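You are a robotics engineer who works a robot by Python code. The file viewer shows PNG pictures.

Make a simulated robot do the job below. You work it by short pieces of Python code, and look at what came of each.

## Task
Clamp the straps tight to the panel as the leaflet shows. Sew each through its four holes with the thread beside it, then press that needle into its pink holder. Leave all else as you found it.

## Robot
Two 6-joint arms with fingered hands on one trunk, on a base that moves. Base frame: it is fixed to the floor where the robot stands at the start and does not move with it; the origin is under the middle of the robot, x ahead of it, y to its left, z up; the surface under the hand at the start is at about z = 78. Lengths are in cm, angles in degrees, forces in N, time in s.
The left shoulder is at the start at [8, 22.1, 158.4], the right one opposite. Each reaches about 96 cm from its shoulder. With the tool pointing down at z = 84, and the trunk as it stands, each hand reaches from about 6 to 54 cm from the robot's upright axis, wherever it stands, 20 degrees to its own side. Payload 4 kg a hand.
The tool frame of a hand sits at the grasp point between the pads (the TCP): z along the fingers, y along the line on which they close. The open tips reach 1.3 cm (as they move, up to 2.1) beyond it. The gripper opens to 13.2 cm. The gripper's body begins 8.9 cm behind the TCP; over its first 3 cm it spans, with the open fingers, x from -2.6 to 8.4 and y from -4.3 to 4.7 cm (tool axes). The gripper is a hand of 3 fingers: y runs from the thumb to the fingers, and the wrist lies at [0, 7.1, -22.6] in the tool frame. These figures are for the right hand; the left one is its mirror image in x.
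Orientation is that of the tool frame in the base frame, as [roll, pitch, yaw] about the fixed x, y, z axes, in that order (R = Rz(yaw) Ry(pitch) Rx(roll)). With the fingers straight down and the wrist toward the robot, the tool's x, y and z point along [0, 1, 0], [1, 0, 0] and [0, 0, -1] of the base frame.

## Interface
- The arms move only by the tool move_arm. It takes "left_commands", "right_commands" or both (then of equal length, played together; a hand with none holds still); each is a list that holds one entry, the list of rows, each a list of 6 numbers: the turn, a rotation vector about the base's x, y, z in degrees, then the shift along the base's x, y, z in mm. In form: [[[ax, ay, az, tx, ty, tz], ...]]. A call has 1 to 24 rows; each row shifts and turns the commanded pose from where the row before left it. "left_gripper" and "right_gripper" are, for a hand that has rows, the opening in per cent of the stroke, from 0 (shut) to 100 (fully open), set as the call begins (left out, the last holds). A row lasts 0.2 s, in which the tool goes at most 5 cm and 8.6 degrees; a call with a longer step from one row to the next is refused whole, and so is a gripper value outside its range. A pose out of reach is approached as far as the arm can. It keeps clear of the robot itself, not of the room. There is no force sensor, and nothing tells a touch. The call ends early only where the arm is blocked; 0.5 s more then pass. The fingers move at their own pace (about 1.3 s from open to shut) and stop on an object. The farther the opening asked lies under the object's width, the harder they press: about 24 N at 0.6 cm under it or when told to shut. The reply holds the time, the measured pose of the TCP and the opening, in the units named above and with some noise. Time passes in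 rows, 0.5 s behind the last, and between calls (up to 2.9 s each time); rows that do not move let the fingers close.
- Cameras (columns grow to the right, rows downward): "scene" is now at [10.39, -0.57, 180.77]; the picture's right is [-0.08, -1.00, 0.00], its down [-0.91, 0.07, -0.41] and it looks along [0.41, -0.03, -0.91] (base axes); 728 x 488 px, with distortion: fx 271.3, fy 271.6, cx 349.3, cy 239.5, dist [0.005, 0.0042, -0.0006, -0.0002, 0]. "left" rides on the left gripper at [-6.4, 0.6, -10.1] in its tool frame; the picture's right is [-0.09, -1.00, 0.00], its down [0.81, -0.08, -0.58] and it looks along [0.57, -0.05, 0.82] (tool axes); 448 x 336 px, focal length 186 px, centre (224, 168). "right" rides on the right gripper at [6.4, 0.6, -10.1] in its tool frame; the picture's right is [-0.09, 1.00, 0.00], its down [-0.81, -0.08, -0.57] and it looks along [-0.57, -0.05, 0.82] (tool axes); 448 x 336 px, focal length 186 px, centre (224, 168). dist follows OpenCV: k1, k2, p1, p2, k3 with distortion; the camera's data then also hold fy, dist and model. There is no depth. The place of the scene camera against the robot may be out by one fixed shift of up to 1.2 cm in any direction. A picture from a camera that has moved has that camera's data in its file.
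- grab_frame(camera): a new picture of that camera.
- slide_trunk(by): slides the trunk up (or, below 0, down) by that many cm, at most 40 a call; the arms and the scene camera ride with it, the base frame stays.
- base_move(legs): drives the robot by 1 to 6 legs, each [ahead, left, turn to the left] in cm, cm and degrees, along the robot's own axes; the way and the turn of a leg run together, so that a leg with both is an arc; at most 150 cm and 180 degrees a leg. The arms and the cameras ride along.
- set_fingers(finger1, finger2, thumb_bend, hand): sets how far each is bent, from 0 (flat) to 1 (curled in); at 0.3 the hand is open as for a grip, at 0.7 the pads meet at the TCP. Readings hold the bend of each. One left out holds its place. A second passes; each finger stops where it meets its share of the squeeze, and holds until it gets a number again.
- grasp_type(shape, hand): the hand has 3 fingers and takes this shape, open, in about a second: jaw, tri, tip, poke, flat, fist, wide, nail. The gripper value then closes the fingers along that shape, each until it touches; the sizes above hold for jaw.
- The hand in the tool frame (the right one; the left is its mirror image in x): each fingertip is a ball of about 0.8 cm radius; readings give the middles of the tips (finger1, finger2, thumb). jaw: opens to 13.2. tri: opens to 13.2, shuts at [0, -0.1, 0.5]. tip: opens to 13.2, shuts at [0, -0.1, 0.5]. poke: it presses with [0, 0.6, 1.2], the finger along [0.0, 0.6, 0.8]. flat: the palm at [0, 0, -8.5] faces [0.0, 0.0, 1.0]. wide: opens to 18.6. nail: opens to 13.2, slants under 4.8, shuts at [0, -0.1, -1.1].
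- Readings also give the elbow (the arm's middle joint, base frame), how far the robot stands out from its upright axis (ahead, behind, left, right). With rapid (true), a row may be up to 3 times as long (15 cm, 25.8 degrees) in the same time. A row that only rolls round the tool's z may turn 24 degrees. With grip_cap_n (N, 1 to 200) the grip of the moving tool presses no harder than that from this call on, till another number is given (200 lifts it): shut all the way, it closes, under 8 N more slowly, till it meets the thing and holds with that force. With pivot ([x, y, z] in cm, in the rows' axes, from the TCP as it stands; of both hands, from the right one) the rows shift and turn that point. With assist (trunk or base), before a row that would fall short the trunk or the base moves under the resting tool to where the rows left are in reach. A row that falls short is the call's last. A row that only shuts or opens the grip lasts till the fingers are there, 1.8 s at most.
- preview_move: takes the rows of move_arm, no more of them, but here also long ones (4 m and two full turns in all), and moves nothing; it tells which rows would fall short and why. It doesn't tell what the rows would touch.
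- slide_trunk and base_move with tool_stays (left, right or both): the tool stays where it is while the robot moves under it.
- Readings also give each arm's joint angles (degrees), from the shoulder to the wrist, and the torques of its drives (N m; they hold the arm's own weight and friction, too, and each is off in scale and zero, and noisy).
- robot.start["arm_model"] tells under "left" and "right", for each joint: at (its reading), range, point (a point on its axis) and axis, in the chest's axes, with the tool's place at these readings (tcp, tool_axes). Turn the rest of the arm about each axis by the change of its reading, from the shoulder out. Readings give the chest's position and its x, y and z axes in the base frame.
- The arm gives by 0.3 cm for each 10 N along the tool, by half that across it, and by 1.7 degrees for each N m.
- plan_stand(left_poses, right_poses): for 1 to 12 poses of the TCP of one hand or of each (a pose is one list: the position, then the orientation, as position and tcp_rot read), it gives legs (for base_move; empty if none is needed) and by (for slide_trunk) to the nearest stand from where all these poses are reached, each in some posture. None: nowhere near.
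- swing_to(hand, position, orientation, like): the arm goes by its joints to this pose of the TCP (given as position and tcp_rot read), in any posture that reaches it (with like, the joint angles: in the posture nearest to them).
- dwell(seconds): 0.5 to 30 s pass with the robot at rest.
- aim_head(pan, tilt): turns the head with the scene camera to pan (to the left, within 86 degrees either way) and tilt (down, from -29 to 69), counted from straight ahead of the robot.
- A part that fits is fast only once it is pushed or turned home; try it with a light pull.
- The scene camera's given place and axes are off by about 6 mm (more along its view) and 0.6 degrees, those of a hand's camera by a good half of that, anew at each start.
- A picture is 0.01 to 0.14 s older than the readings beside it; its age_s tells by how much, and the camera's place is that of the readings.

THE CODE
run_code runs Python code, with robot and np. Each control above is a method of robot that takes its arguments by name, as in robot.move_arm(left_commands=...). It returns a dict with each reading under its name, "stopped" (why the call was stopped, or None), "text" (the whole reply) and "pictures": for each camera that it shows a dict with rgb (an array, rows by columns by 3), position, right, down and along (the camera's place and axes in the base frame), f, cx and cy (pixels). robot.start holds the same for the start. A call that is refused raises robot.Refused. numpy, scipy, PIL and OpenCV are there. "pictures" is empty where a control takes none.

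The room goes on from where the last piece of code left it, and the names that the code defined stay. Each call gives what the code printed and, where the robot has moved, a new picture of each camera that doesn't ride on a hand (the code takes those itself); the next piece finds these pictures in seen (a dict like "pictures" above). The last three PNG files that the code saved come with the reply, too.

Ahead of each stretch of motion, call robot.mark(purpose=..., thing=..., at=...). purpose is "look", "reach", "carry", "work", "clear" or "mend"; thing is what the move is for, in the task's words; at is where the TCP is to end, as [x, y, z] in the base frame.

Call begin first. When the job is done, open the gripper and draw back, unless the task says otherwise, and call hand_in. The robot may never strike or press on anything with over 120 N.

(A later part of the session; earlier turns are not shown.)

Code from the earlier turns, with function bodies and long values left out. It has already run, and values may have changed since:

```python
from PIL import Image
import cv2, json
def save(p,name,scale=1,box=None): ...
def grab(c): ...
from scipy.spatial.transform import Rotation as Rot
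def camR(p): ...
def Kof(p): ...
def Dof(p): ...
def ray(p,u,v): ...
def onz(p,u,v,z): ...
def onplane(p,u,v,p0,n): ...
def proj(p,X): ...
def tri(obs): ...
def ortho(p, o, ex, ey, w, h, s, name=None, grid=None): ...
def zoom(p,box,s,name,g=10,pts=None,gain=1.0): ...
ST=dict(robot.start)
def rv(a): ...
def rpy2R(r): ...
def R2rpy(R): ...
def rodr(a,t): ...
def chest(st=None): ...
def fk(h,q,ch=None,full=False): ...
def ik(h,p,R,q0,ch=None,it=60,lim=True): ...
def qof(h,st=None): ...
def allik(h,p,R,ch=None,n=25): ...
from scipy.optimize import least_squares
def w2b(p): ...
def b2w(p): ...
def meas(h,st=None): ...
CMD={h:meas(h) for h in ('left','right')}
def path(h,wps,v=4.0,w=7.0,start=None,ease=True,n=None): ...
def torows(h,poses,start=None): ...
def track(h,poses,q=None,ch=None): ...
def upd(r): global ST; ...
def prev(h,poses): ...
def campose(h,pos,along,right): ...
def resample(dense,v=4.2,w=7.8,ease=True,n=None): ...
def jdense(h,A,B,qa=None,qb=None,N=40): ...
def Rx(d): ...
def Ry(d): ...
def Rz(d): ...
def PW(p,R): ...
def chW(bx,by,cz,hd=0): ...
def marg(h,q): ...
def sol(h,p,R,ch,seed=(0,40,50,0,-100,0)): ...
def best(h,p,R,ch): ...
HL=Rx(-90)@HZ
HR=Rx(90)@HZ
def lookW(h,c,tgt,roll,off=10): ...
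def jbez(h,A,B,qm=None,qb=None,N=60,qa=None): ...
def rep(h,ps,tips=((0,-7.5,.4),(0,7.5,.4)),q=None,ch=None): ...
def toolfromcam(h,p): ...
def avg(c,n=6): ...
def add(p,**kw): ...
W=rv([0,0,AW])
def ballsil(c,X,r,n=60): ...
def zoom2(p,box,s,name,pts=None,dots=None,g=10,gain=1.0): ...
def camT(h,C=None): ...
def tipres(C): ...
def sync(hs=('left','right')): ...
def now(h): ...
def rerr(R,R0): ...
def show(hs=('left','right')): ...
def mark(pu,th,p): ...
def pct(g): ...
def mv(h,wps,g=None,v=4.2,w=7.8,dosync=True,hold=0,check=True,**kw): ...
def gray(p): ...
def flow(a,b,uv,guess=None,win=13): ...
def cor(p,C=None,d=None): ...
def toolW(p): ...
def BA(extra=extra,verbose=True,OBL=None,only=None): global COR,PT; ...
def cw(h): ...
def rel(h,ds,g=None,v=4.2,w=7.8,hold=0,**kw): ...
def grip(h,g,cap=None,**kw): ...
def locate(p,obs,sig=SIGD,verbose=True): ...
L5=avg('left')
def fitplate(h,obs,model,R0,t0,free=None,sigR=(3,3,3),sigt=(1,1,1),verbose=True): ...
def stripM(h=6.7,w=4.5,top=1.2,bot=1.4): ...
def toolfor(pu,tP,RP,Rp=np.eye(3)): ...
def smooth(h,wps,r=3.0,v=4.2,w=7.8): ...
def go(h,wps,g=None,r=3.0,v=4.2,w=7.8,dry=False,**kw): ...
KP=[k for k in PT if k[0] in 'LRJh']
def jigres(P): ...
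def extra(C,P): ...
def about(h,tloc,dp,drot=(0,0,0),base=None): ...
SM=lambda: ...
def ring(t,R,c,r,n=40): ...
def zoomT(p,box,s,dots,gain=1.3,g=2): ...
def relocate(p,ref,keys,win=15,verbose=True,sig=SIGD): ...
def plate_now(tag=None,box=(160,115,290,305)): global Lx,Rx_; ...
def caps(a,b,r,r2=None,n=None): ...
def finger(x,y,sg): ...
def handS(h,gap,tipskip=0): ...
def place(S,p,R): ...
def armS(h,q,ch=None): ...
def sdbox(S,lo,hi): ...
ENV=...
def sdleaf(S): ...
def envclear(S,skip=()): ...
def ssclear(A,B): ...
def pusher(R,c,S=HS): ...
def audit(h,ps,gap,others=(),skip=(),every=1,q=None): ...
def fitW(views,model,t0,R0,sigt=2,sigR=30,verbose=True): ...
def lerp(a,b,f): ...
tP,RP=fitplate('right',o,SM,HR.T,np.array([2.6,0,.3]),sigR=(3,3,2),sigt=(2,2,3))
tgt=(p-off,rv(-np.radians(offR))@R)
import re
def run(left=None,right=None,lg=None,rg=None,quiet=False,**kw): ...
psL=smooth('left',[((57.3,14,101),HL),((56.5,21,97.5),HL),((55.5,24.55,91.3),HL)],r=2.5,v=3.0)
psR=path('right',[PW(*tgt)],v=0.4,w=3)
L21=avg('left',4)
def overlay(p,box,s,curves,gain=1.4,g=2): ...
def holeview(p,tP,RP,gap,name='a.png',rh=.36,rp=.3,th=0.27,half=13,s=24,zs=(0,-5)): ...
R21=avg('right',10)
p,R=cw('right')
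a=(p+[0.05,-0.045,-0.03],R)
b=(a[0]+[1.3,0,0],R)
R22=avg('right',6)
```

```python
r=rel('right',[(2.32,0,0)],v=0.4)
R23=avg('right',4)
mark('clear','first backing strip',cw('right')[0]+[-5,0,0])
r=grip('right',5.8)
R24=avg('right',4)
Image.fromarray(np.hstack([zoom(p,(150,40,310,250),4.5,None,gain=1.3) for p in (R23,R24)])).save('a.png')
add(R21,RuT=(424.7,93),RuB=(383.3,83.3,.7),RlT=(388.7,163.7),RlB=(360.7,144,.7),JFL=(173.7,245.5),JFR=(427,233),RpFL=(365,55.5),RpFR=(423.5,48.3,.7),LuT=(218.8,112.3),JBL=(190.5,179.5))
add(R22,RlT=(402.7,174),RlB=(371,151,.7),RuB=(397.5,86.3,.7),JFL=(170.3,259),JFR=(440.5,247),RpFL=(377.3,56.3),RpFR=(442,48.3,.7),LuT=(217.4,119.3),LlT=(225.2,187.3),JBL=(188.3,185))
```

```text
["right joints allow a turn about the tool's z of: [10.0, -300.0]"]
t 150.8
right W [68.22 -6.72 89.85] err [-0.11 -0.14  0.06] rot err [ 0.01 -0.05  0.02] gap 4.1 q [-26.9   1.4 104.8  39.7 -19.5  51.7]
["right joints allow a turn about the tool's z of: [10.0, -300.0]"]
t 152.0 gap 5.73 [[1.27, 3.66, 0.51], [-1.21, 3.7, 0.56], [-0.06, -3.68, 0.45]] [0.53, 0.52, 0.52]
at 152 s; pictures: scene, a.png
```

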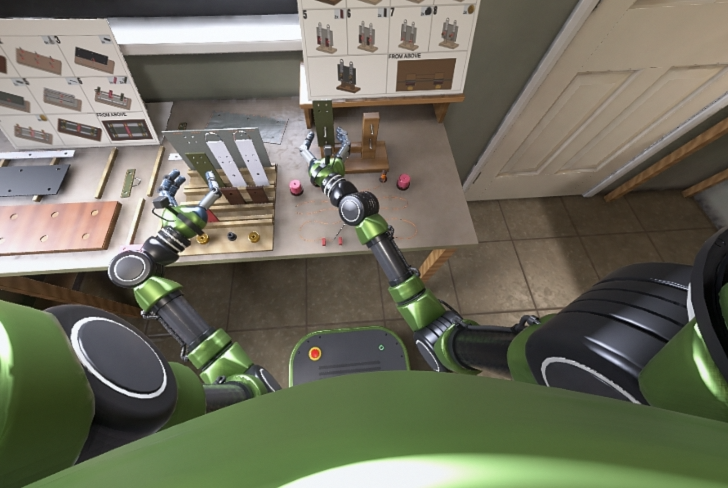

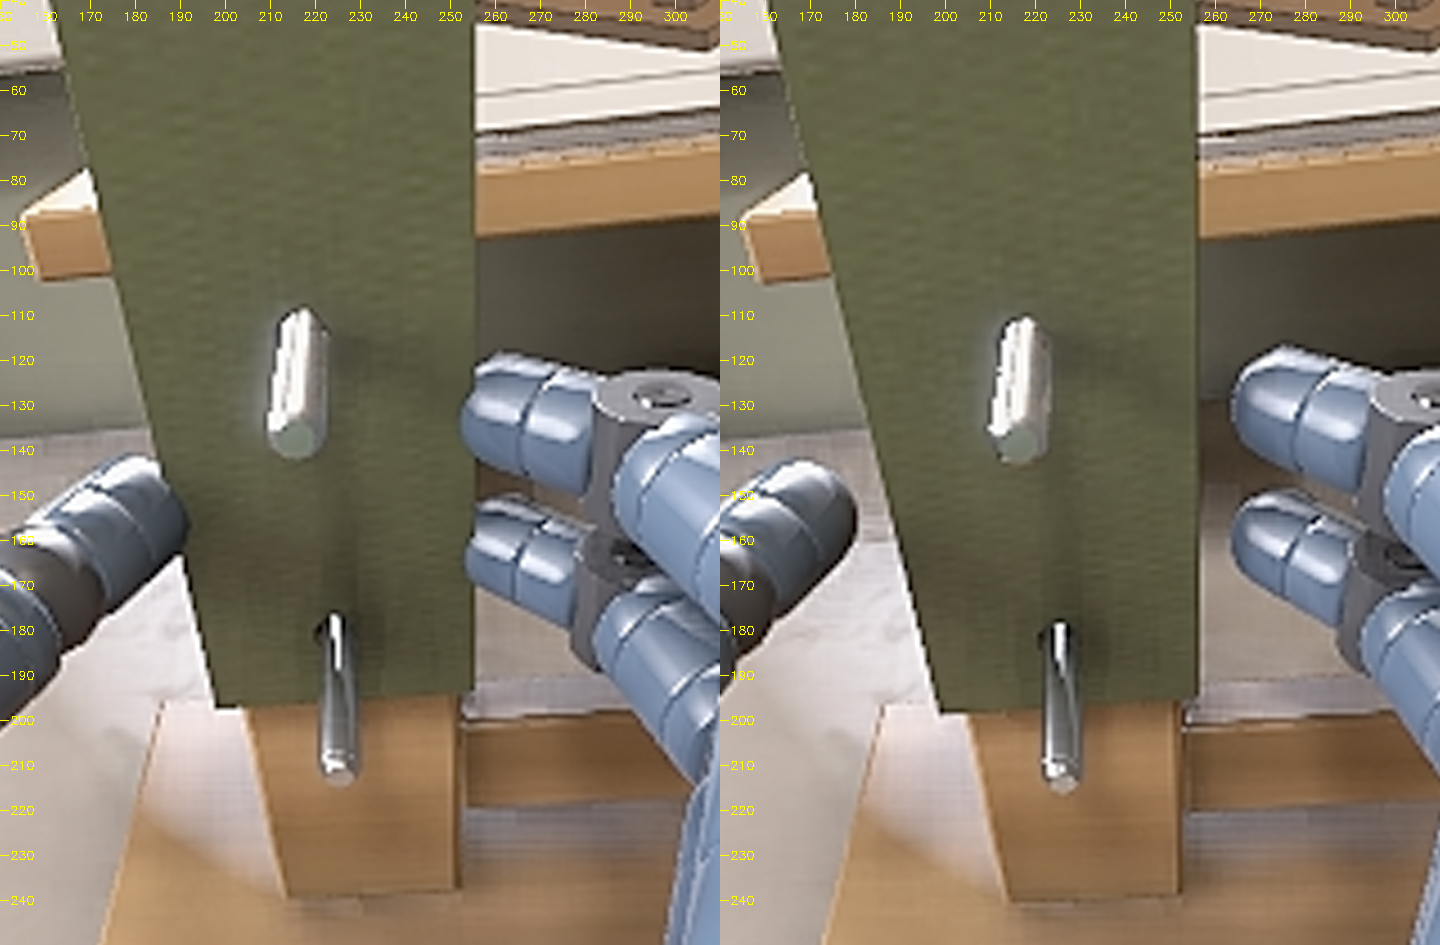

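```python
oL=dict(pa=(190.8,92),pb=(207,93.8),pTL=(147.5,70),w1a=(285,126),w1b=(305.2,127.8),w1c=(280,144.5),w1d=(299,146),b1u=(294,234.7),w1TR=(341,68,1),pTR=(355.5,91.5,1))
add(L21,**oL);add(L21,pc=(191,107.8));add(L5,pa=(247.7,139.8),pb=(265,141.7),pc=(244.6,155.5),pTL=(202.5,118),pe=(359.5,150.8),pf=(376,152.7),pg=(351.5,165),ph=(366.6,166.5))
BA(extra,only=('Lu','Ll','Ru','Rl','p','w','J'))
o=dict(a=(213.8,118.8),b=(234.5,120.7),c=(212.3,138),d=(232,139.8),u=(217.7,182.3),TL=(197.8,102.3,.6),TR=(252.7,107.5,.6))
tq,Rq=fitW([(L21,o)],SM,np.array([60.4,24.5,85.2]),Ry(1.5),sigt=np.array([.3,1,.07]),sigR=1.2)
print(tq+Rq@[.13,0,6.0],toolW(L21)[0]-cw('left')[0])
```

```text
scene [-0.75  0.24 -0.34  0.36  0.18  0.21] +- [0.27 0.3  0.16 0.21 0.19 0.14]
left [ 0.28  0.01 -0.19 -0.18  0.16 -0.05] +- [0.06 0.05 0.06 0.17 0.14 0.1 ]
right [ 0.23  0.31 -0.5  -0.49 -0.24 -0.19] +- [0.05 0.05 0.06 0.14 0.13 0.11]
rms 0.5302621950584058
left [ 0.03 -0.   -0.04  0.08  0.12  0.05]
scene [-0.   -0.01 -0.01 -0.06 -0.01 -0.03]
right [-0.    0.   -0.01  0.01  0.01 -0.02]
right [-0.    0.06  0.03  0.02  0.11 -0.13]
scene [-0.   -0.    0.01 -0.03 -0.06 -0.06]
left [ 0.   -0.03  0.01 -0.01  0.03 -0.04]
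left [ 0.02  0.02  0.09 -0.07 -0.02 -0.05]
scene [ 0.01  0.   -0.    0.03  0.02  0.01]
left [-0.11 -0.02 -0.07 -0.01 -0.19  0.09]
left [ 0.03 -0.03 -0.07  0.06 -0.02 -0.12]
right [-0.    0.02  0.04  0.14 -0.05 -0.02]
scene [-0.01  0.02  0.01  0.06  0.01  0.04]
left [ 0.04 -0.04  0.    0.    0.08 -0.01]
right [ 0.02 -0.03  0.03 -0.    0.    0.04]
right [-0.01 -0.    0.03 -0.04 -0.04 -0.01]
left [-0.03  0.06 -0.04 -0.11  0.08  0.05]
left [-0.   -0.01 -0.01  0.02 -0.   -0.01]
JBL [75.56 -0.68 79.67] +- [0.42 0.14 0.37] []
JFL [64.82 -0.67 79.46] +- [0.09 0.07 0.12] [('l', [-0.2, -0.9]), ('r', [0.5, 0.8])]
JFR [ 64.71 -24.56  79.65] +- [0.09 0.11 0.12] [('r', [-0.5, 0.9])]
LlB [68.74 -6.67 87.44] +- [0.06 0.05 0.06] [('l', [0.2, 0.9])]
LlT [65.4  -6.67 87.44] +- [0.06 0.04 0.05] [('r', [1.9, 0.5])]
LuB [68.74 -6.69 92.47] +- [0.06 0.04 0.05] [('l', [0.3, 1.1])]
LuT [65.4  -6.69 92.46] +- [0.06 0.04 0.05] [('r', [1.2, 0.4])]
RlB [ 68.72 -18.67  87.44] +- [0.06 0.05 0.05] []
RlT [ 65.38 -18.68  87.48] +- [0.05 0.05 0.05] []
RuB [ 68.7  -18.7   92.43] +- [0.05 0.05 0.05] []
RuT [ 65.36 -18.69  92.47] +- [0.05 0.04 0.05] []
pTL [67.5  32.9  94.21] +- [0.14 0.06 0.07] []
pTR [67.44  9.76 94.27] +- [0.12 0.09 0.1 ] [('l', [0.8, 0.2])]
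pa [67.17 28.25 92.49] +- [0.16 0.05 0.08] []
pb [67.11 26.44 92.5 ] +- [0.15 0.05 0.08] []
pc [67.09 28.25 90.75] +- [0.18 0.06 0.11] []
pd [67.17 26.44 90.7 ] +- [0.19 0.07 0.1 ] []
w1TL [61.07 20.16 96.78] +- [0.11 0.07 0.07] []
w1TR [60.97 16.31 96.85] +- [0.13 0.07 0.07] []
w1a [60.73 19.18 92.08] +- [0.12 0.07 0.07] []
w1b [60.72 17.37 92.06] +- [0.12 0.07 0.07] []
w1c [60.69 19.18 90.27] +- [0.12 0.07 0.08] []
w1d [60.65 17.37 90.3 ] +- [0.12 0.08 0.08] []
w1u [60.4  18.31 85.34] +- [0.27 0.09 0.21] []
w2TL [61.08 13.87 96.79] +- [0.17 0.07 0.09] []
w2TR [61.01 10.   96.9 ] +- [0.15 0.08 0.09] []
u [60.65 24.52 85.25] l [60.49 24.53 80.25] twist,pitch,roll [0.11 1.75 0.08] sd [0.09 0.04 0.04 0.38 0.8  1.11] 
res [-0.3 -0.1 -0.   0.   0.   0.1 -0.1 -0.   0.2  0.1  0.3 -0.  -0.1  0.3]
[60.96 24.51 91.24] [0.13 0.22 0.03]
at 152 s; pictures: none, as the robot has not moved
```

```python
def believe(h,p,w=1.0,wr=0.5):
    """take a located picture as the estimate of where the command puts the tool"""
    t,R=toolW(p);c,Rc=cw(h);CMD[h]=PW(c+w*(t-c),rv(wr*np.radians(rerr(R,Rc)))@Rc)
believe('left',L21,1,.7)
locate(R24,{'LuT':(215.7,138),'LlT':(225.7,213)});print(toolW(R24)[0]-cw('right')[0]);believe('right',R24,.7,.3)
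RL2=Ry(10.7)@HL;RW=Ry(-4)@HR
psL=smooth('left',[((58.8,24.75,91.55),RL2)],v=1.4,w=4)+path('left',[PW((60.55,24.75,91.35),RL2)],start=PW((58.8,24.75,91.55),RL2),n=4)
pr,Rr_=cw('right')
psR=smooth('right',[(pr+[-5.3,0,0],Rr_),((59.5,-18.7,87.6),RW)],r=1.5,v=2.5)
audit('right',psR,5.7,every=2)
mark('reach','second backing strip',(60.55,24.75,91.35))
r=run(left=psL,right=psR,lg=pct(5.05))
L25=avg('left',4);R25=avg('right',6)
zoom(L25,(150,90,340,290),5,'a.png',gain=1.3);zoom2(R25,(20,30,330,280),4.5,'b.png',pts=[PT[k] for k in KP],gain=1.3)
```

```text
locate [ 0.02  0.03 -0.05  0.02 -0.04 -0.01] res px [ 0.1  0.2 -0.2 -0.3]
[ 0.02 -0.03  0.09]
[67.2 -6.6 89.9] [-27.   1. 106.  38. -20.  53.] 0.0 env 1.1 postL []
[63.  -7.3 89.7] [-30.  -5. 112.  32. -18.  59.] 0.0 env 3.1 pinLl []
[ 61.6 -11.4  89. ] [-24. -11. 115.  51. -19.  40.] 0.0 env 2.8 pinLl []
[ 60.4 -15.6  88.2] [-18. -15. 116.  69. -23.  22.] 0.0 env 3.0 table []
[ 59.5 -18.7  87.6] [-12. -18. 117.  79. -28.  12.] 0.0 env 2.3 table []
["left joints allow a turn about the tool's z of: [220.0, -110.0]", "right joints allow a turn about the tool's z of: [50.0, -280.0]"]
t 154.5
left W [60.38 24.65 91.41] err [-0.17 -0.1   0.06] rot err [ 0.1  -0.23 -0.14] gap 5.06 q [ 34.2  -3.8 120.7  76.3 -80.9  35.6]
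right W [ 59.4  -18.71  87.61] err [-0.1  -0.01  0.01] rot err [-0.1   0.13  0.12] gap 5.74 q [-11.9 -18.4 117.9  78.5 -28.   11.9]
at 155 s; pictures: scene, a.png, b.png
```

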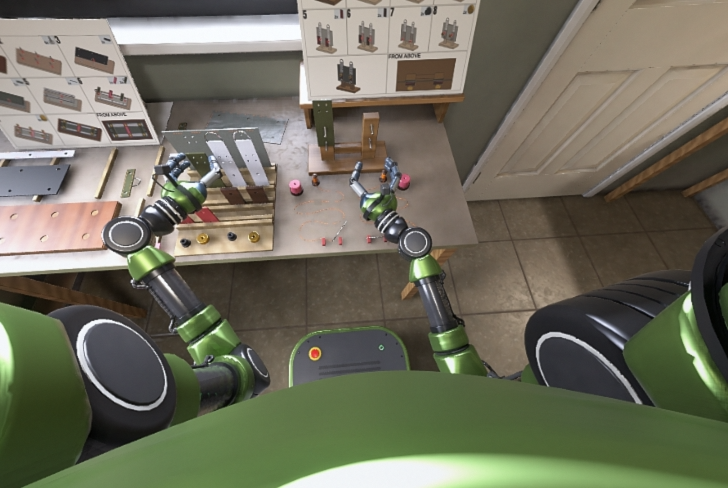

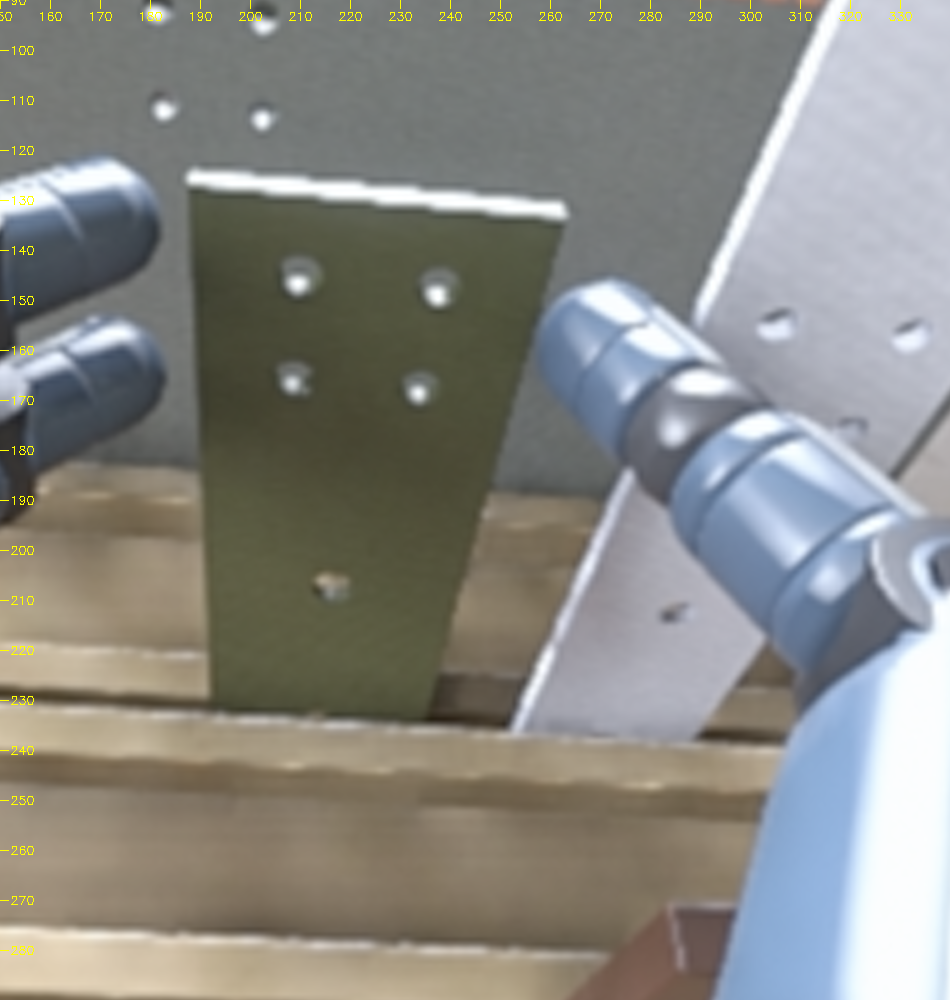

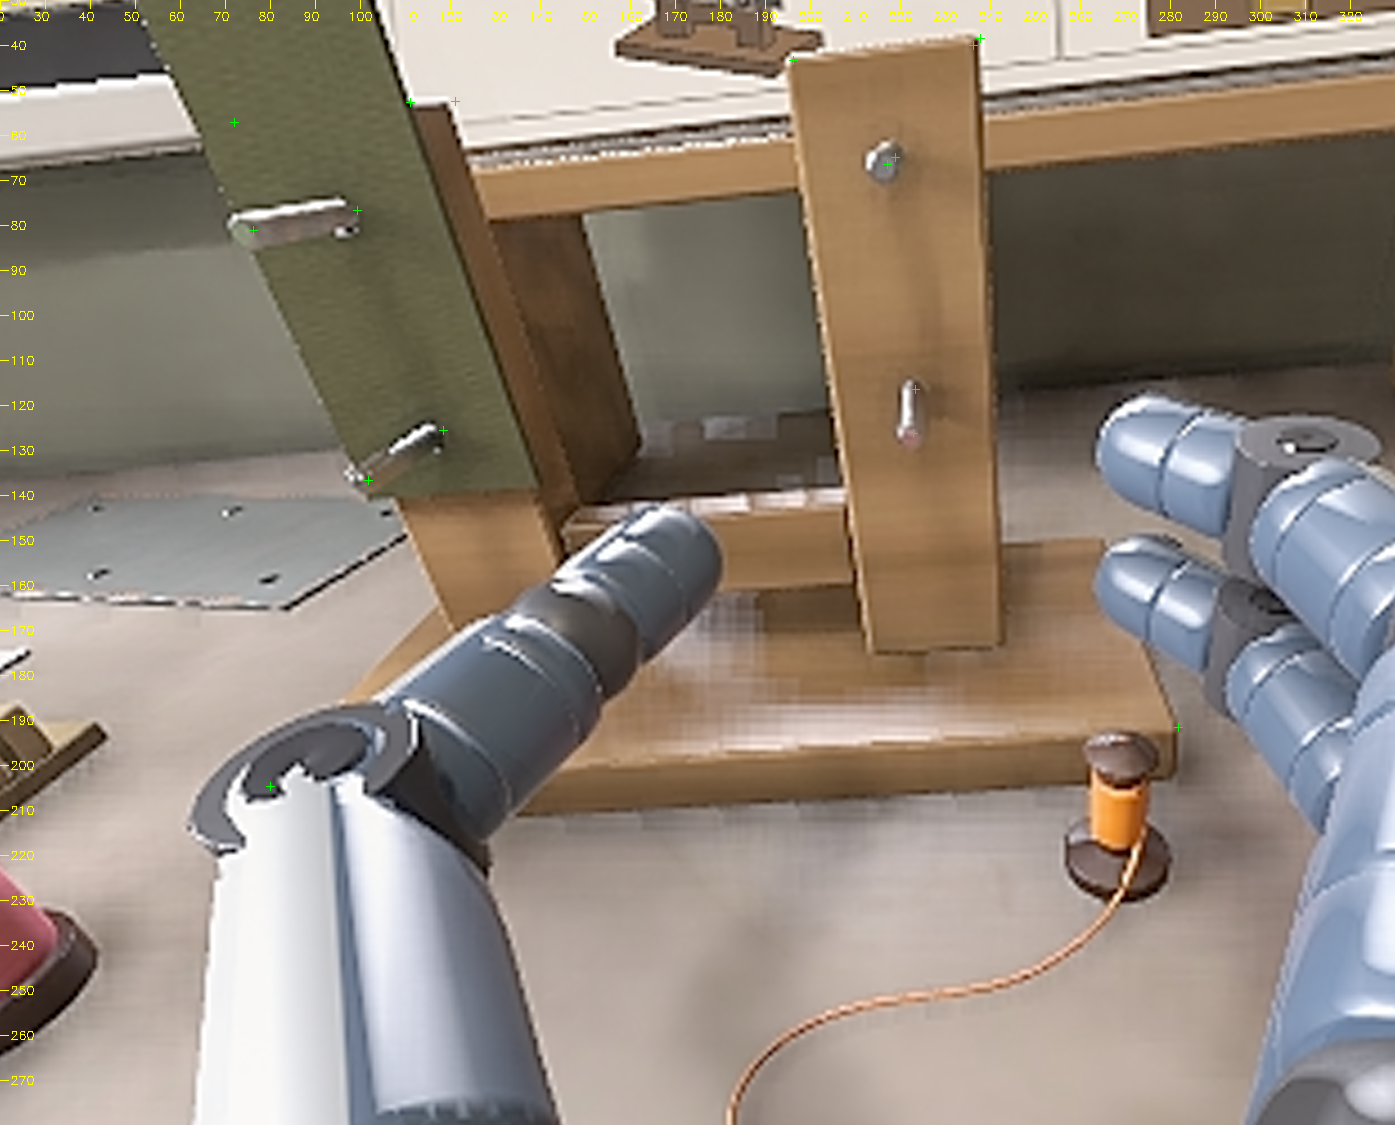

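```python
o=dict(a=(210,145),b=(237.8,147.4),c=(208.8,165.7),d=(234,167.5),u=(216.3,207.2),TL=(187.5,125.5,.6),TR=(263.5,132.2,.6))
tq,Rq=fitplate('left',o,SM,HL.T@Ry(-9),np.array([6,-.2,1.2]),sigR=(1,1.5,2),sigt=(1,1,1))
for z in (4.8,6,7.2): print(tq+Rq@[.13,2.27,z],tq+Rq@[.13,-2.27,z])
print(ST['left_fingertips'])
add(R25,RuT=(216.3,66.3),RlT=(222.3,127),RpFL=(195,43),RpFR=(237.5,38),JFR=(281,192.5),LuT=(74.3,81.3),LlT=(99.7,136.3),LpBR=(119.5,52.8),RpF0=(213,175))
```

```text
t [ 5.9  -0.2   1.31] rot [0.27 0.2  0.45] free [] sd [0.05 0.03 0.06 0.29 0.47 0.89] 
res {'a': [-0.1, 0.1], 'b': [0.1, -0.0], 'c': [-0.1, -0.1], 'd': [0.1, 0.0], 'u': [0.1, 0.0], 'TL': [0.1, -0.0], 'TR': [-0.1, 0.1]}
[1.13 2.05 0.69] [ 1.14 -2.49  0.72]
[-0.06  2.05  0.5 ] [-0.04 -2.49  0.54]
[-1.25  2.04  0.32] [-1.23 -2.5   0.36]
[[-1.2, 3.27, 0.49], [1.21, 3.23, 0.45], [0.02, -3.35, 0.44]]
at 155 s; pictures: none, as the robot has not moved
```

```python
r=rel('left',[(0.14,-0.12,-0.05)],v=0.3,quiet=True)
r=grip('left',0,cap=16)
mark('carry','second backing strip',(60.6,24.6,94.3))
r=rel('left',[(0.05,0,3.0)],v=0.9)
L26=avg('left',4);zoom(L26,(150,90,340,290),5,'a.png',gain=1.3);print(ST['left_fingertips'])
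```

```text
["left joints allow a turn about the tool's z of: [220.0, -110.0]"]
["left joints allow a turn about the tool's z of: [220.0, -110.0]"]
t 159.1 gap 4.14 [[-1.26, 2.9, 0.44], [1.2, 2.88, 0.54], [-0.05, -2.88, 0.36]] [0.57, 0.58, 0.57]
["left joints allow a turn about the tool's z of: [230.0, -110.0]"]
t 160.8
left W [60.71 24.61 94.17] err [-0.03 -0.02 -0.13] rot err [ 0.09 -0.25 -0.05] gap 4.15 q [ 33.8  -1.8 123.9  75.3 -81.8  40.8]
[[-1.26, 2.9, 0.44], [1.2, 2.88, 0.54], [-0.05, -2.88, 0.36]]
at 161 s; pictures: scene, a.png
```

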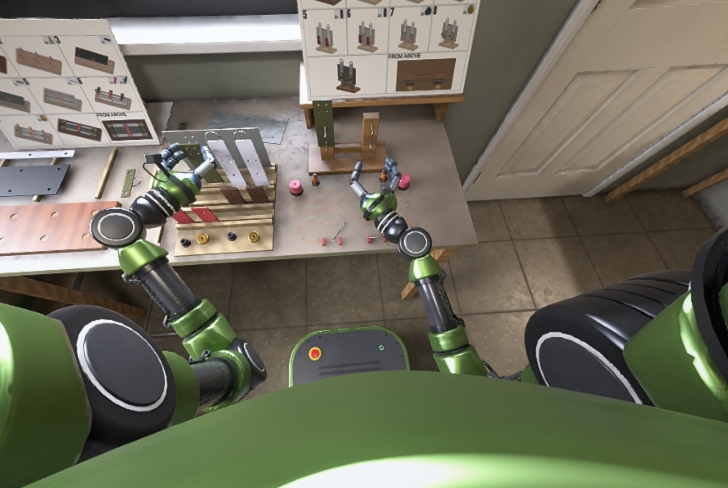

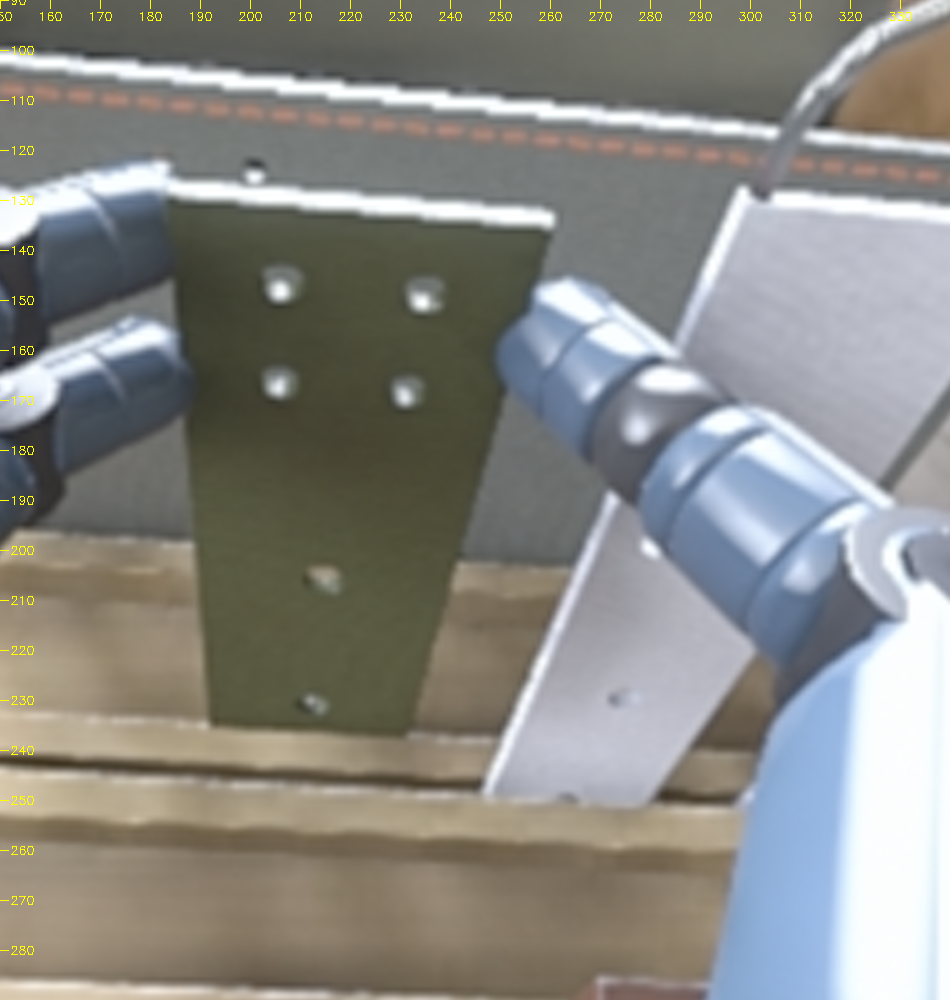

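```python
o=dict(a=(206.5,146.7),b=(235.1,149),c=(206,166.3),d=(231.5,168),u=(214.7,205.8),l=(212.6,230.8),TL=(183.5,127,.8),TR=(260.7,133.7,.6),BL=(192,235,.6),BR=(231,237,.6))
tP,RP=fitplate('left',o,SM,HL.T@Ry(-9),np.array([6,-.2,1.2]),sigR=(2,4,3),sigt=(1,1,1))
del ENV['strip2'];ENV['stripL']=((68.4,-9,86),(68.75,-4.4,100.6))
def plateS(tP,RP,w=4.55,z0=-6.4,z1=8.05,th=.27):
    return np.array([np.r_[tP+RP@[th/2,y,z],th/2] for y in np.linspace(-w/2+th/2,w/2-th/2,max(5,int(w))) for z in np.linspace(z0+th/2,z1-th/2,int((z1-z0)*1.5))])
def audit(h,ps,gap,others=(),skip=(),every=1,q=None,load=None):
    Q,E=track(h,ps,q);S0_=handS(h,gap)
    idx=list(range(0,len(ps),every))
    if idx[-1]!=len(ps)-1: idx.append(len(ps)-1)
    for i in idx:
        (p,R),q,e=ps[i],Q[i],E[i]
        S=np.vstack([place(S0_,b2w(p),W.T@R),armS(h,q)]);s=''
        if load is not None:
            Lq=place(load,b2w(p),W.T@R);s='load %.1f %s '%envclear(Lq,skip)+str([round(float(ssclear(Lq,o)),1) for o in others])
        print(b2w(p).round(1),q.round(0),'!' if e>.1 else '','env %.1f %s'%envclear(S,skip),[round(float(ssclear(S,o)),1) for o in others],s)
def bodyS(h,gap,pose=None):
    pose=pose or cw(h);q,e=ik(h,*PW(*pose),qof(h));return np.vstack([place(handS(h,gap),*pose),armS(h,q)])
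PR=np.array([65.37,-18.69,92.47]);PL=np.array([65.40,-6.68,92.46])
pH,RH=toolfor(PR+[-2.5,0,0],tP,RP);print(pH,rerr(RH,HL))
psL=smooth('left',[((58.3,24.4,101.3),RH),((57.8,7,101.3),RH),((pH[0],-6,101.3),RH),(pH+[0,0,2.2],RH),(pH,RH)],r=2.5,v=3.5)
audit('left',psL,4.1,[bodyS('right',5.7)],load=plateS(tP,RP))
```

```text
t [ 5.88 -0.05  1.44] rot [-0.19 -2.28  0.21] free [] sd [0.05 0.02 0.06 0.15 0.28 0.71] 
res {'a': [0.1, -0.2], 'b': [-0.1, -0.2], 'c': [-0.0, 0.1], 'd': [0.1, 0.2], 'u': [0.2, 0.1], 'l': [-0.3, -0.1], 'TL': [0.0, 0.4], 'TR': [-0.1, 0.2], 'BL': [-0.2, 0.0], 'BR': [0.5, 0.1]}
[ 62.61 -18.65  98.51] [ 0.21 11.28 -0.2 ]
[60.2 24.6 95.9] [ 34.  -0. 126.  74. -83.  44.]  env 0.0 straps [31.2] load 1.9 straps [34.5]
[59.  24.4 99.2] [ 35.   1. 130.  74. -86.  51.]  env 0.7 straps [31.2] load 2.0 straps [34.2]
[ 58.2  22.2 101.3] [ 32.   1. 135.  72. -85.  56.]  env 1.0 straps [31.2] load 1.4 straps [32.0]
[ 58.1  18.8 101.3] [ 27.  -2. 138.  68. -82.  57.]  env 1.1 straps [28.1] load 1.5 straps [28.6]
[ 58.   15.3 101.3] [ 20.  -4. 141.  63. -78.  59.]  env 1.1 straps [25.2] load 1.6 straps [25.1]
[ 57.9  11.8 101.3] [ 13.  -6. 142.  57. -74.  62.]  env 1.2 straps [22.3] load 1.7 straps [21.7]
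[ 57.9   8.4 101.3] [  6.  -7. 143.  51. -70.  65.]  env 1.3 straps [19.7] load 1.8 straps [18.2]
[ 58.6   5.  101.3] [ -2.  -6. 143.  44. -66.  69.]  env 1.7 straps [17.3] load 2.9 straps [15.0]
[ 59.7   1.7 101.3] [ -9.  -4. 140.  37. -63.  72.]  env 3.6 straps [15.3] load 5.9 straps [12.3]
[ 61.   -1.5 101.3] [-15.  -1. 138.  31. -60.  76.]  env 6.0 straps [13.8] load 4.7 pinLu [9.7]
[ 62.1  -4.8 101.3] [-20.   2. 134.  25. -58.  80.]  env 5.1 stripL [11.9] load 2.8 pinLu [7.2]
[ 62.6  -8.2 101.2] [-25.   4. 131.  20. -56.  83.]  env 4.6 stripL [9.3] load 2.3 pinLu [4.8]
[ 62.6 -11.7 101. ] [-30.   6. 129.  14. -54.  87.]  env 4.5 stripL [7.2] load 3.4 pinLu [2.5]
[ 62.6 -15.1 100.9] [-35.   8. 125.   8. -53.  91.]  env 5.4 stripL [5.7] load 2.5 pinRu [2.2]
[ 62.6 -18.5 100.2] [-39.  10. 121.   3. -50.  95.]  env 6.4 pinRu [4.4] load 2.3 pinRu [2.4]
[ 62.6 -18.7  98.5] [-39.   9. 120.   3. -47.  95.]  env 5.0 pinRu [2.7] load 2.3 pinRu [2.4]
at 161 s; pictures: none, as the robot has not moved
```

```python
_run=run
mark('carry','second backing strip',pH)
r=run(left=psL)
R27=avg('right',6);L27=avg('left',3)
zoom(R27,(130,0,330,220),5,'a.png',gain=1.4)
```

```text
["left joints allow a turn about the tool's z of: [300.0, -30.0]"]
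t 164.6
left W [ 62.44 -18.79  98.45] err [-0.17 -0.14 -0.07] rot err [-0.03 -0.01 -0.04] gap 4.09 q [-40.    8.1 120.6   2.1 -47.1  95.4]
at 165 s; pictures: scene, a.png
```

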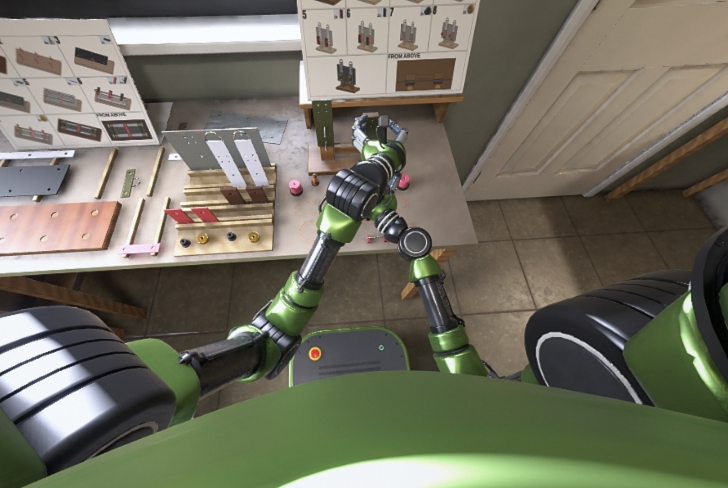

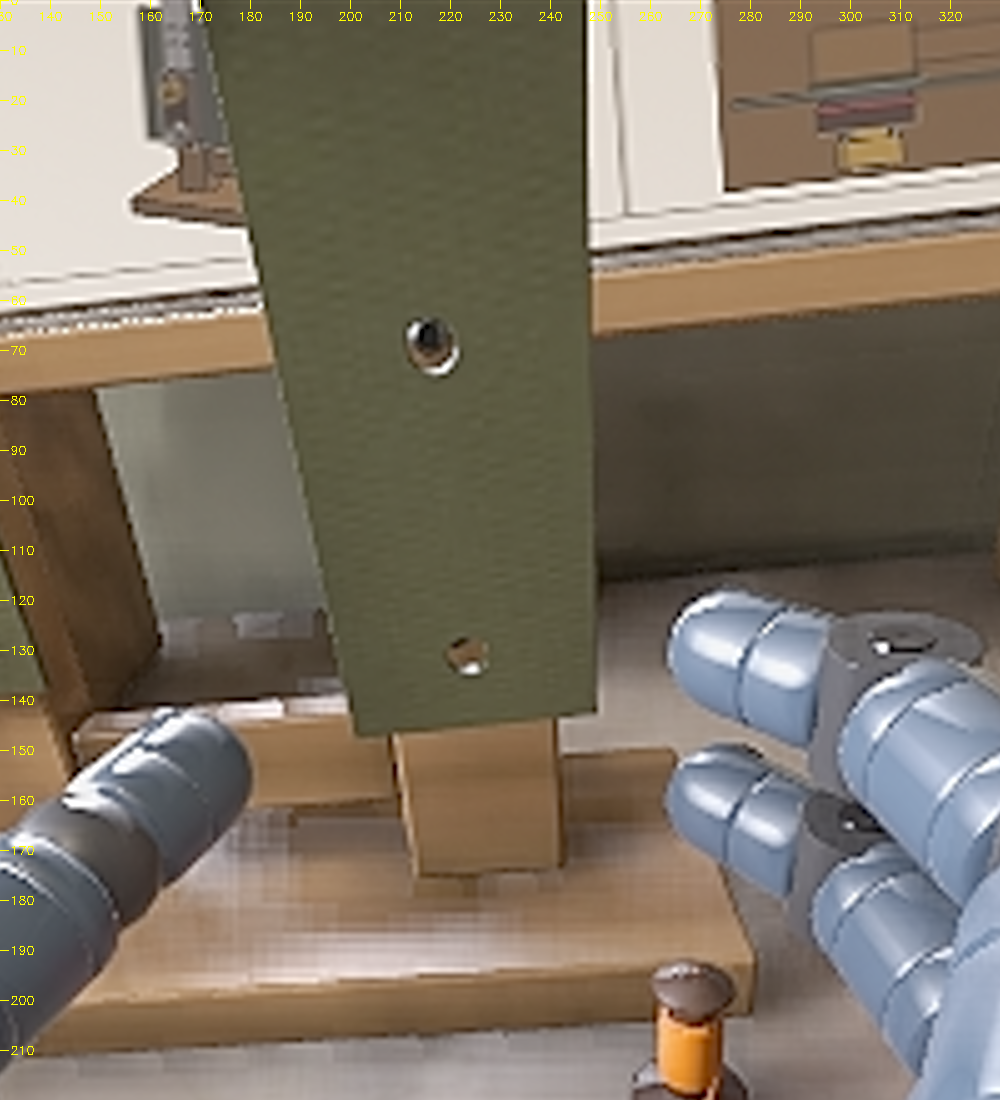

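```python
def quietrun():
    pass
import builtins
_print=builtins.print
def print(*a,**k):
    if len(a)==1 and isinstance(a[0],list) and a[0] and isinstance(a[0][0],str) and all('joints allow' in x for x in a[0]): return
    _print(*a,**k)
locate(R25,{'RuT':(216.3,66.3),'RlT':(222.3,127),'RpFL':(195,43),'RpFR':(237.5,38),'JFR':(281,192.5),'LuT':(74.3,81.3),'LlT':(99.7,136.3),'LpBR':(119.5,52.8),'RpF0':(213,175)})
def samepose(p,ref,pts):
    """p was taken from (nearly) the same pose as ref: copy ref's camera and correct by image shift"""
    f=flow(ref,p,pts,win=15)-np.array(pts);sh=np.median(f,0)
    for k in ('position','right','down','along','d'): p[k]=ref[k]
    p['cx']=ref['cx']+sh[0];p['cy']=ref['cy']+sh[1];print('shift',sh,'spread',f.std(0))
samepose(R27,R25,[(213,175),(281,192.5),(74.3,81.3),(119.5,52.8),(99.7,136.3),(242,173)])
Image.fromarray(np.hstack([zoom(R27,(204,56,229,81),24,None,2,gain=1.4),zoom(R27,(211,118,236,143),24,None,2,gain=1.4),])).save('a.png')
Image.fromarray(np.hstack([zoom(R25,(204,56,229,81),24,None,2,gain=1.2),zoom(R25,(211,112,236,137),24,None,2,gain=1.2),])).save('b.png')
def edgepts(p,a,b,n=12,half=3):
    """subpixel edge points along the segment a-b (max colour gradient)"""
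    from scipy.ndimage import map_coordinates
    a=np.array(a,float);b=np.array(b,float);t=(b-a)/np.linalg.norm(b-a);nn=np.array([-t[1],t[0]]);out=[]
    s=np.arange(-half,half+.01,.1);im=np.asarray(p['rgb'],float)
    for f in np.linspace(0,1,n):
        c=a+f*(b-a);pr=0
        for k in (-1,0,1):
            xy=c+k*t+s[:,None]*nn;pr=pr+np.stack([map_coordinates(im[...,j],[xy[:,1],xy[:,0]],order=1) for j in range(3)],1)
        g=np.linalg.norm(pr[10:]-pr[:-10],axis=1);i=np.argmax(g);w=np.clip(g-0.7*g[i],0,None)*(np.abs(np.arange(len(g))-i)<10)
        out.append(c+nn*(s[5:-5]@w/w.sum()))
    return np.array(out)
for a,b in (((179.5,45),(200.3,143)),((247.3,20),(249.2,139)),((203,147),(247,142.5))):
    e=edgepts(R27,a,b);print(e[[0,5,-1]])
```

```text
locate [ 0.11 -0.07 -0.01 -0.1   0.02 -0.06] res px [-0.1  0.2 -0.4 -0.5  0.1  0.2 -0.5  0.4  0.2 -0.3 -0.1 -0.3  0.3  0.6  0.2 -0.7  1.   0.2]
shift [-0.21 -0.07] spread [0.15 1.69]
[[179.25  45.05]
 [188.75  89.59]
 [199.89 143.09]]
[[247.51  20.  ]
 [247.54  74.1 ]
 [249.47 139.  ]]
[[203.05 147.49]
 [223.06 145.5 ]
 [247.04 142.94]]
at 165 s; pictures: a.png, b.png
```

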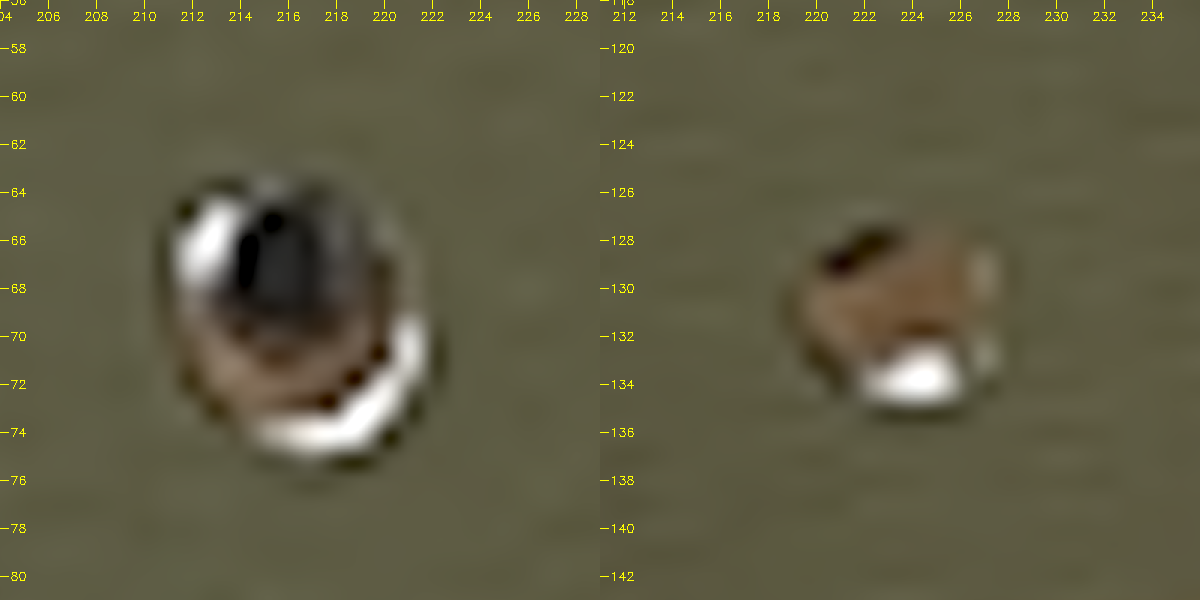

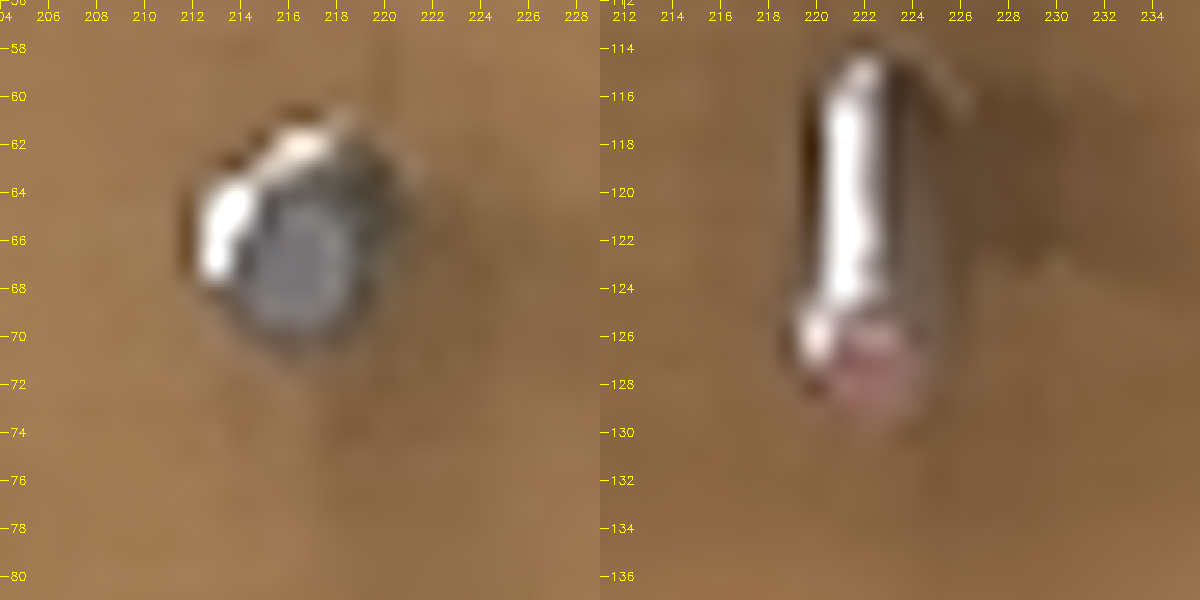

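```python
L28=avg('left',3);R28=avg('right',4)
Image.fromarray(np.hstack([zoom(p,(165,105,285,250),5,None,gain=1.4) for p in (L27,L28)])).save('a.png')
zoom(R28,(130,0,330,220),5,'b.png',gain=1.4)
print(flow(R27,R28,[(216.4,69.2),(223.5,131),(200.7,147.5)]))
```

```text
[[216.26  68.9 ]
 [223.69 130.79]
 [200.78 147.44]]
at 168 s; pictures: a.png, b.png
```

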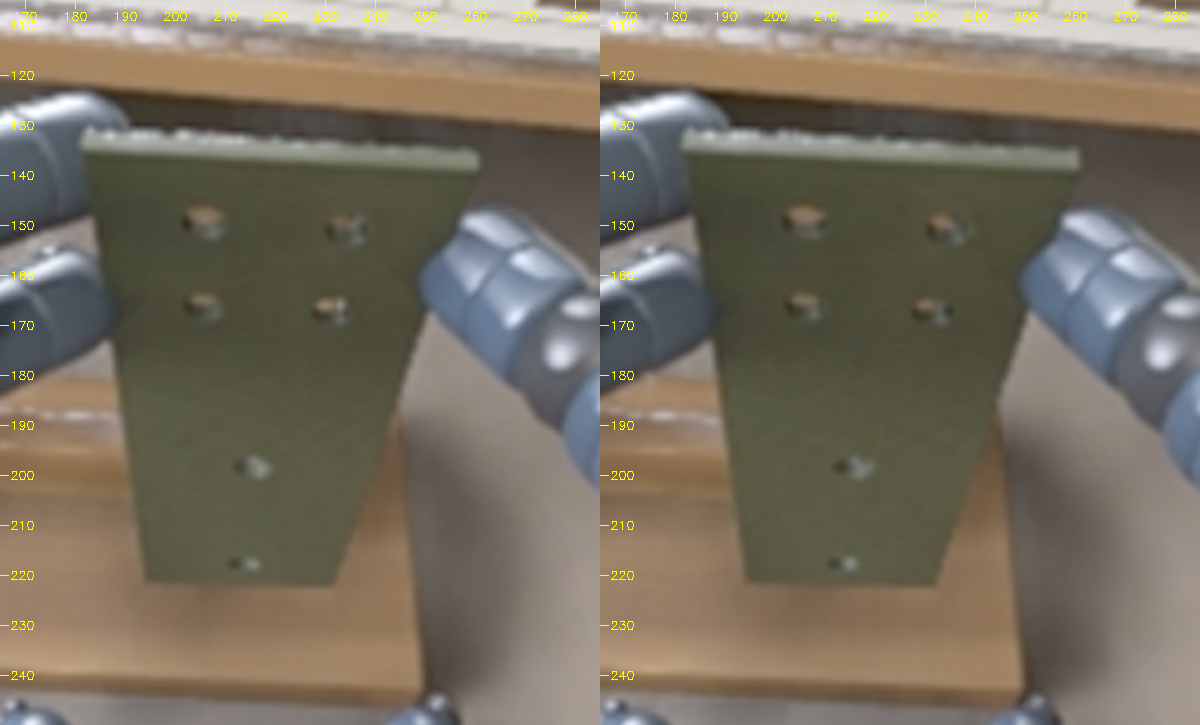

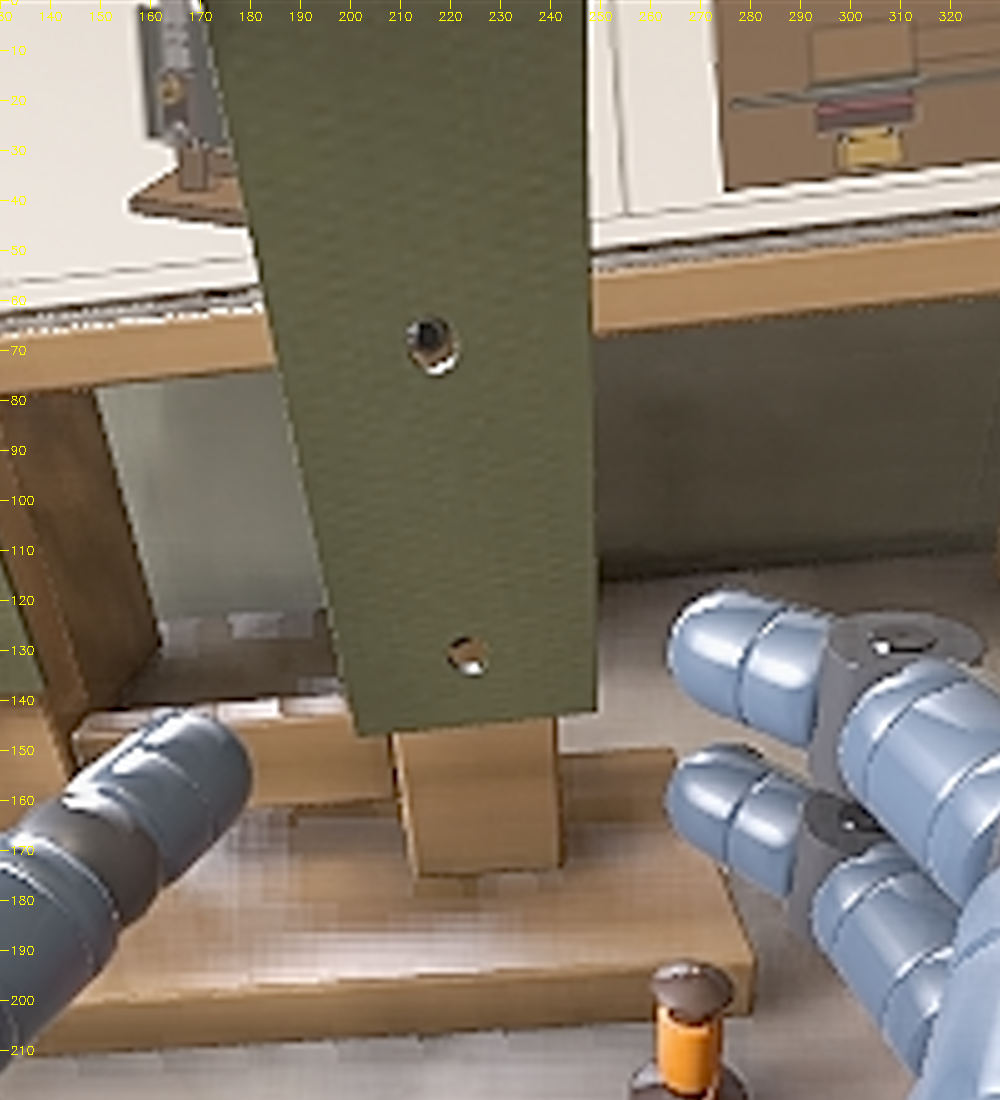

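```python
def fitE(p,model_w,pts,edges,R0,t0,sigR=(10,15,10),sigt=(3,3,3),M=None,bot=None,verbose=True,c=None):
    """plate pose in the tool frame from hole centres and side/bottom edge points. edges: {'L':pts,'R':pts,'B':pts}"""
    c=c or camT(p['cam']);M=M or SM();w=model_w/2;bot=bot or M['BL'][2]
    E={'L':((0,w,-5),(0,w,3)),'R':((0,-w,-5),(0,-w,3)),'B':((0,w,bot),(0,-w,bot))}
    def f(x):
        R=R0@rv(np.radians(x[3:]));t=t0+x[:3];r=[]
        for k,v in pts.items(): r+=list((proj(c,t+R@np.array(M[k],float))-v[:2])/(v[2] if len(v)>2 else .35))
        for k,e in edges.items():
            a,b=proj(c,np.array(E[k],float)@R.T+t);d=(b-a)/np.linalg.norm(b-a);r+=list(((e-a)@[-d[1],d[0]])/(0.2*np.sqrt(len(e)/2)))
        return np.r_[r,x[:3]/sigt,x[3:]/sigR]
    s=least_squares(f,np.zeros(6));sd=np.sqrt(np.diag(np.linalg.inv(s.jac.T@s.jac)))
    if verbose: print('t',t0+s.x[:3],'rot',s.x[3:],'sd',sd,'res pts',s.fun[:2*len(pts)].round(1),'edge rms',np.sqrt(np.mean(s.fun[2*len(pts):-6]**2)).round(2))
    return t0+s.x[:3],R0@rv(np.radians(s.x[3:]))
samepose(R28,R25,[(213,175),(281,192.5),(242,173),(150,78)])
ed={'L':edgepts(R28,(179.5,45),(200,143)),'R':edgepts(R28,(247.3,20),(249.3,139)),'B':edgepts(R28,(204,147.3),(246,143))}
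tr,Rr2=fitE(R28,4.55,dict(u=(216.4,69),l=(223.5,130.8)),ed,HR.T,np.array([5,0,4.]))
t,R=toolW(R25);print('u',t+R@tr,'l',t+R@(tr+Rr2@[0,0,-5]),Rot.from_matrix(R@Rr2).as_euler('zyx',degrees=True))
o=dict(a=(206,149.3),b=(235,151),c=(206,166),d=(231.5,167.2),u=(215.6,198.4),l=(213.8,217.7),TL=(181.3,132.7,.8),TR=(260.8,137,.8),BL=(194.2,221.3,.6),BR=(231.8,222.3,.6))
tP,RP=fitplate('left',o,SM,HL.T@Ry(-19),np.array([6,-.2,2.2]),sigR=(3,6,4),sigt=(1,1,1))
t,R=cw('left');print('u',t+R@tP,'l',t+R@(tP+RP@[0,0,-5]),Rot.from_matrix(R@RP).as_euler('zyx',degrees=True))
```

```text
shift [-0.24 -0.02] spread [0.23 0.54]
t [4.52 0.04 4.35] rot [-0.41 -2.89  2.11] sd [0.02 0.01 0.05 0.16 0.52 1.14] res pts [ 0.5 -0.5  0.3  2.1] edge rms 0.52
u [ 63.53 -18.8   92.41] l [ 64.12 -18.85  87.44] [ 2.13 -6.75 -0.55]
t [ 5.66 -0.08  2.17] rot [-0.56 -0.67  1.8 ] free [] sd [0.06 0.02 0.07 0.16 0.26 0.67] 
res {'a': [0.0, -0.0], 'b': [-0.2, -0.2], 'c': [-0.1, 0.2], 'd': [0.1, 0.2], 'u': [0.0, -0.1], 'l': [-0.1, -0.0], 'TL': [0.4, -0.2], 'TR': [0.2, 0.1], 'BL': [-0.0, -0.0], 'BR': [0.3, -0.0]}
u [ 63.63 -18.72  92.54] l [ 64.36 -18.75  87.6 ] [ 1.5  -8.39 -0.4 ]
at 168 s; pictures: none, as the robot has not moved
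```

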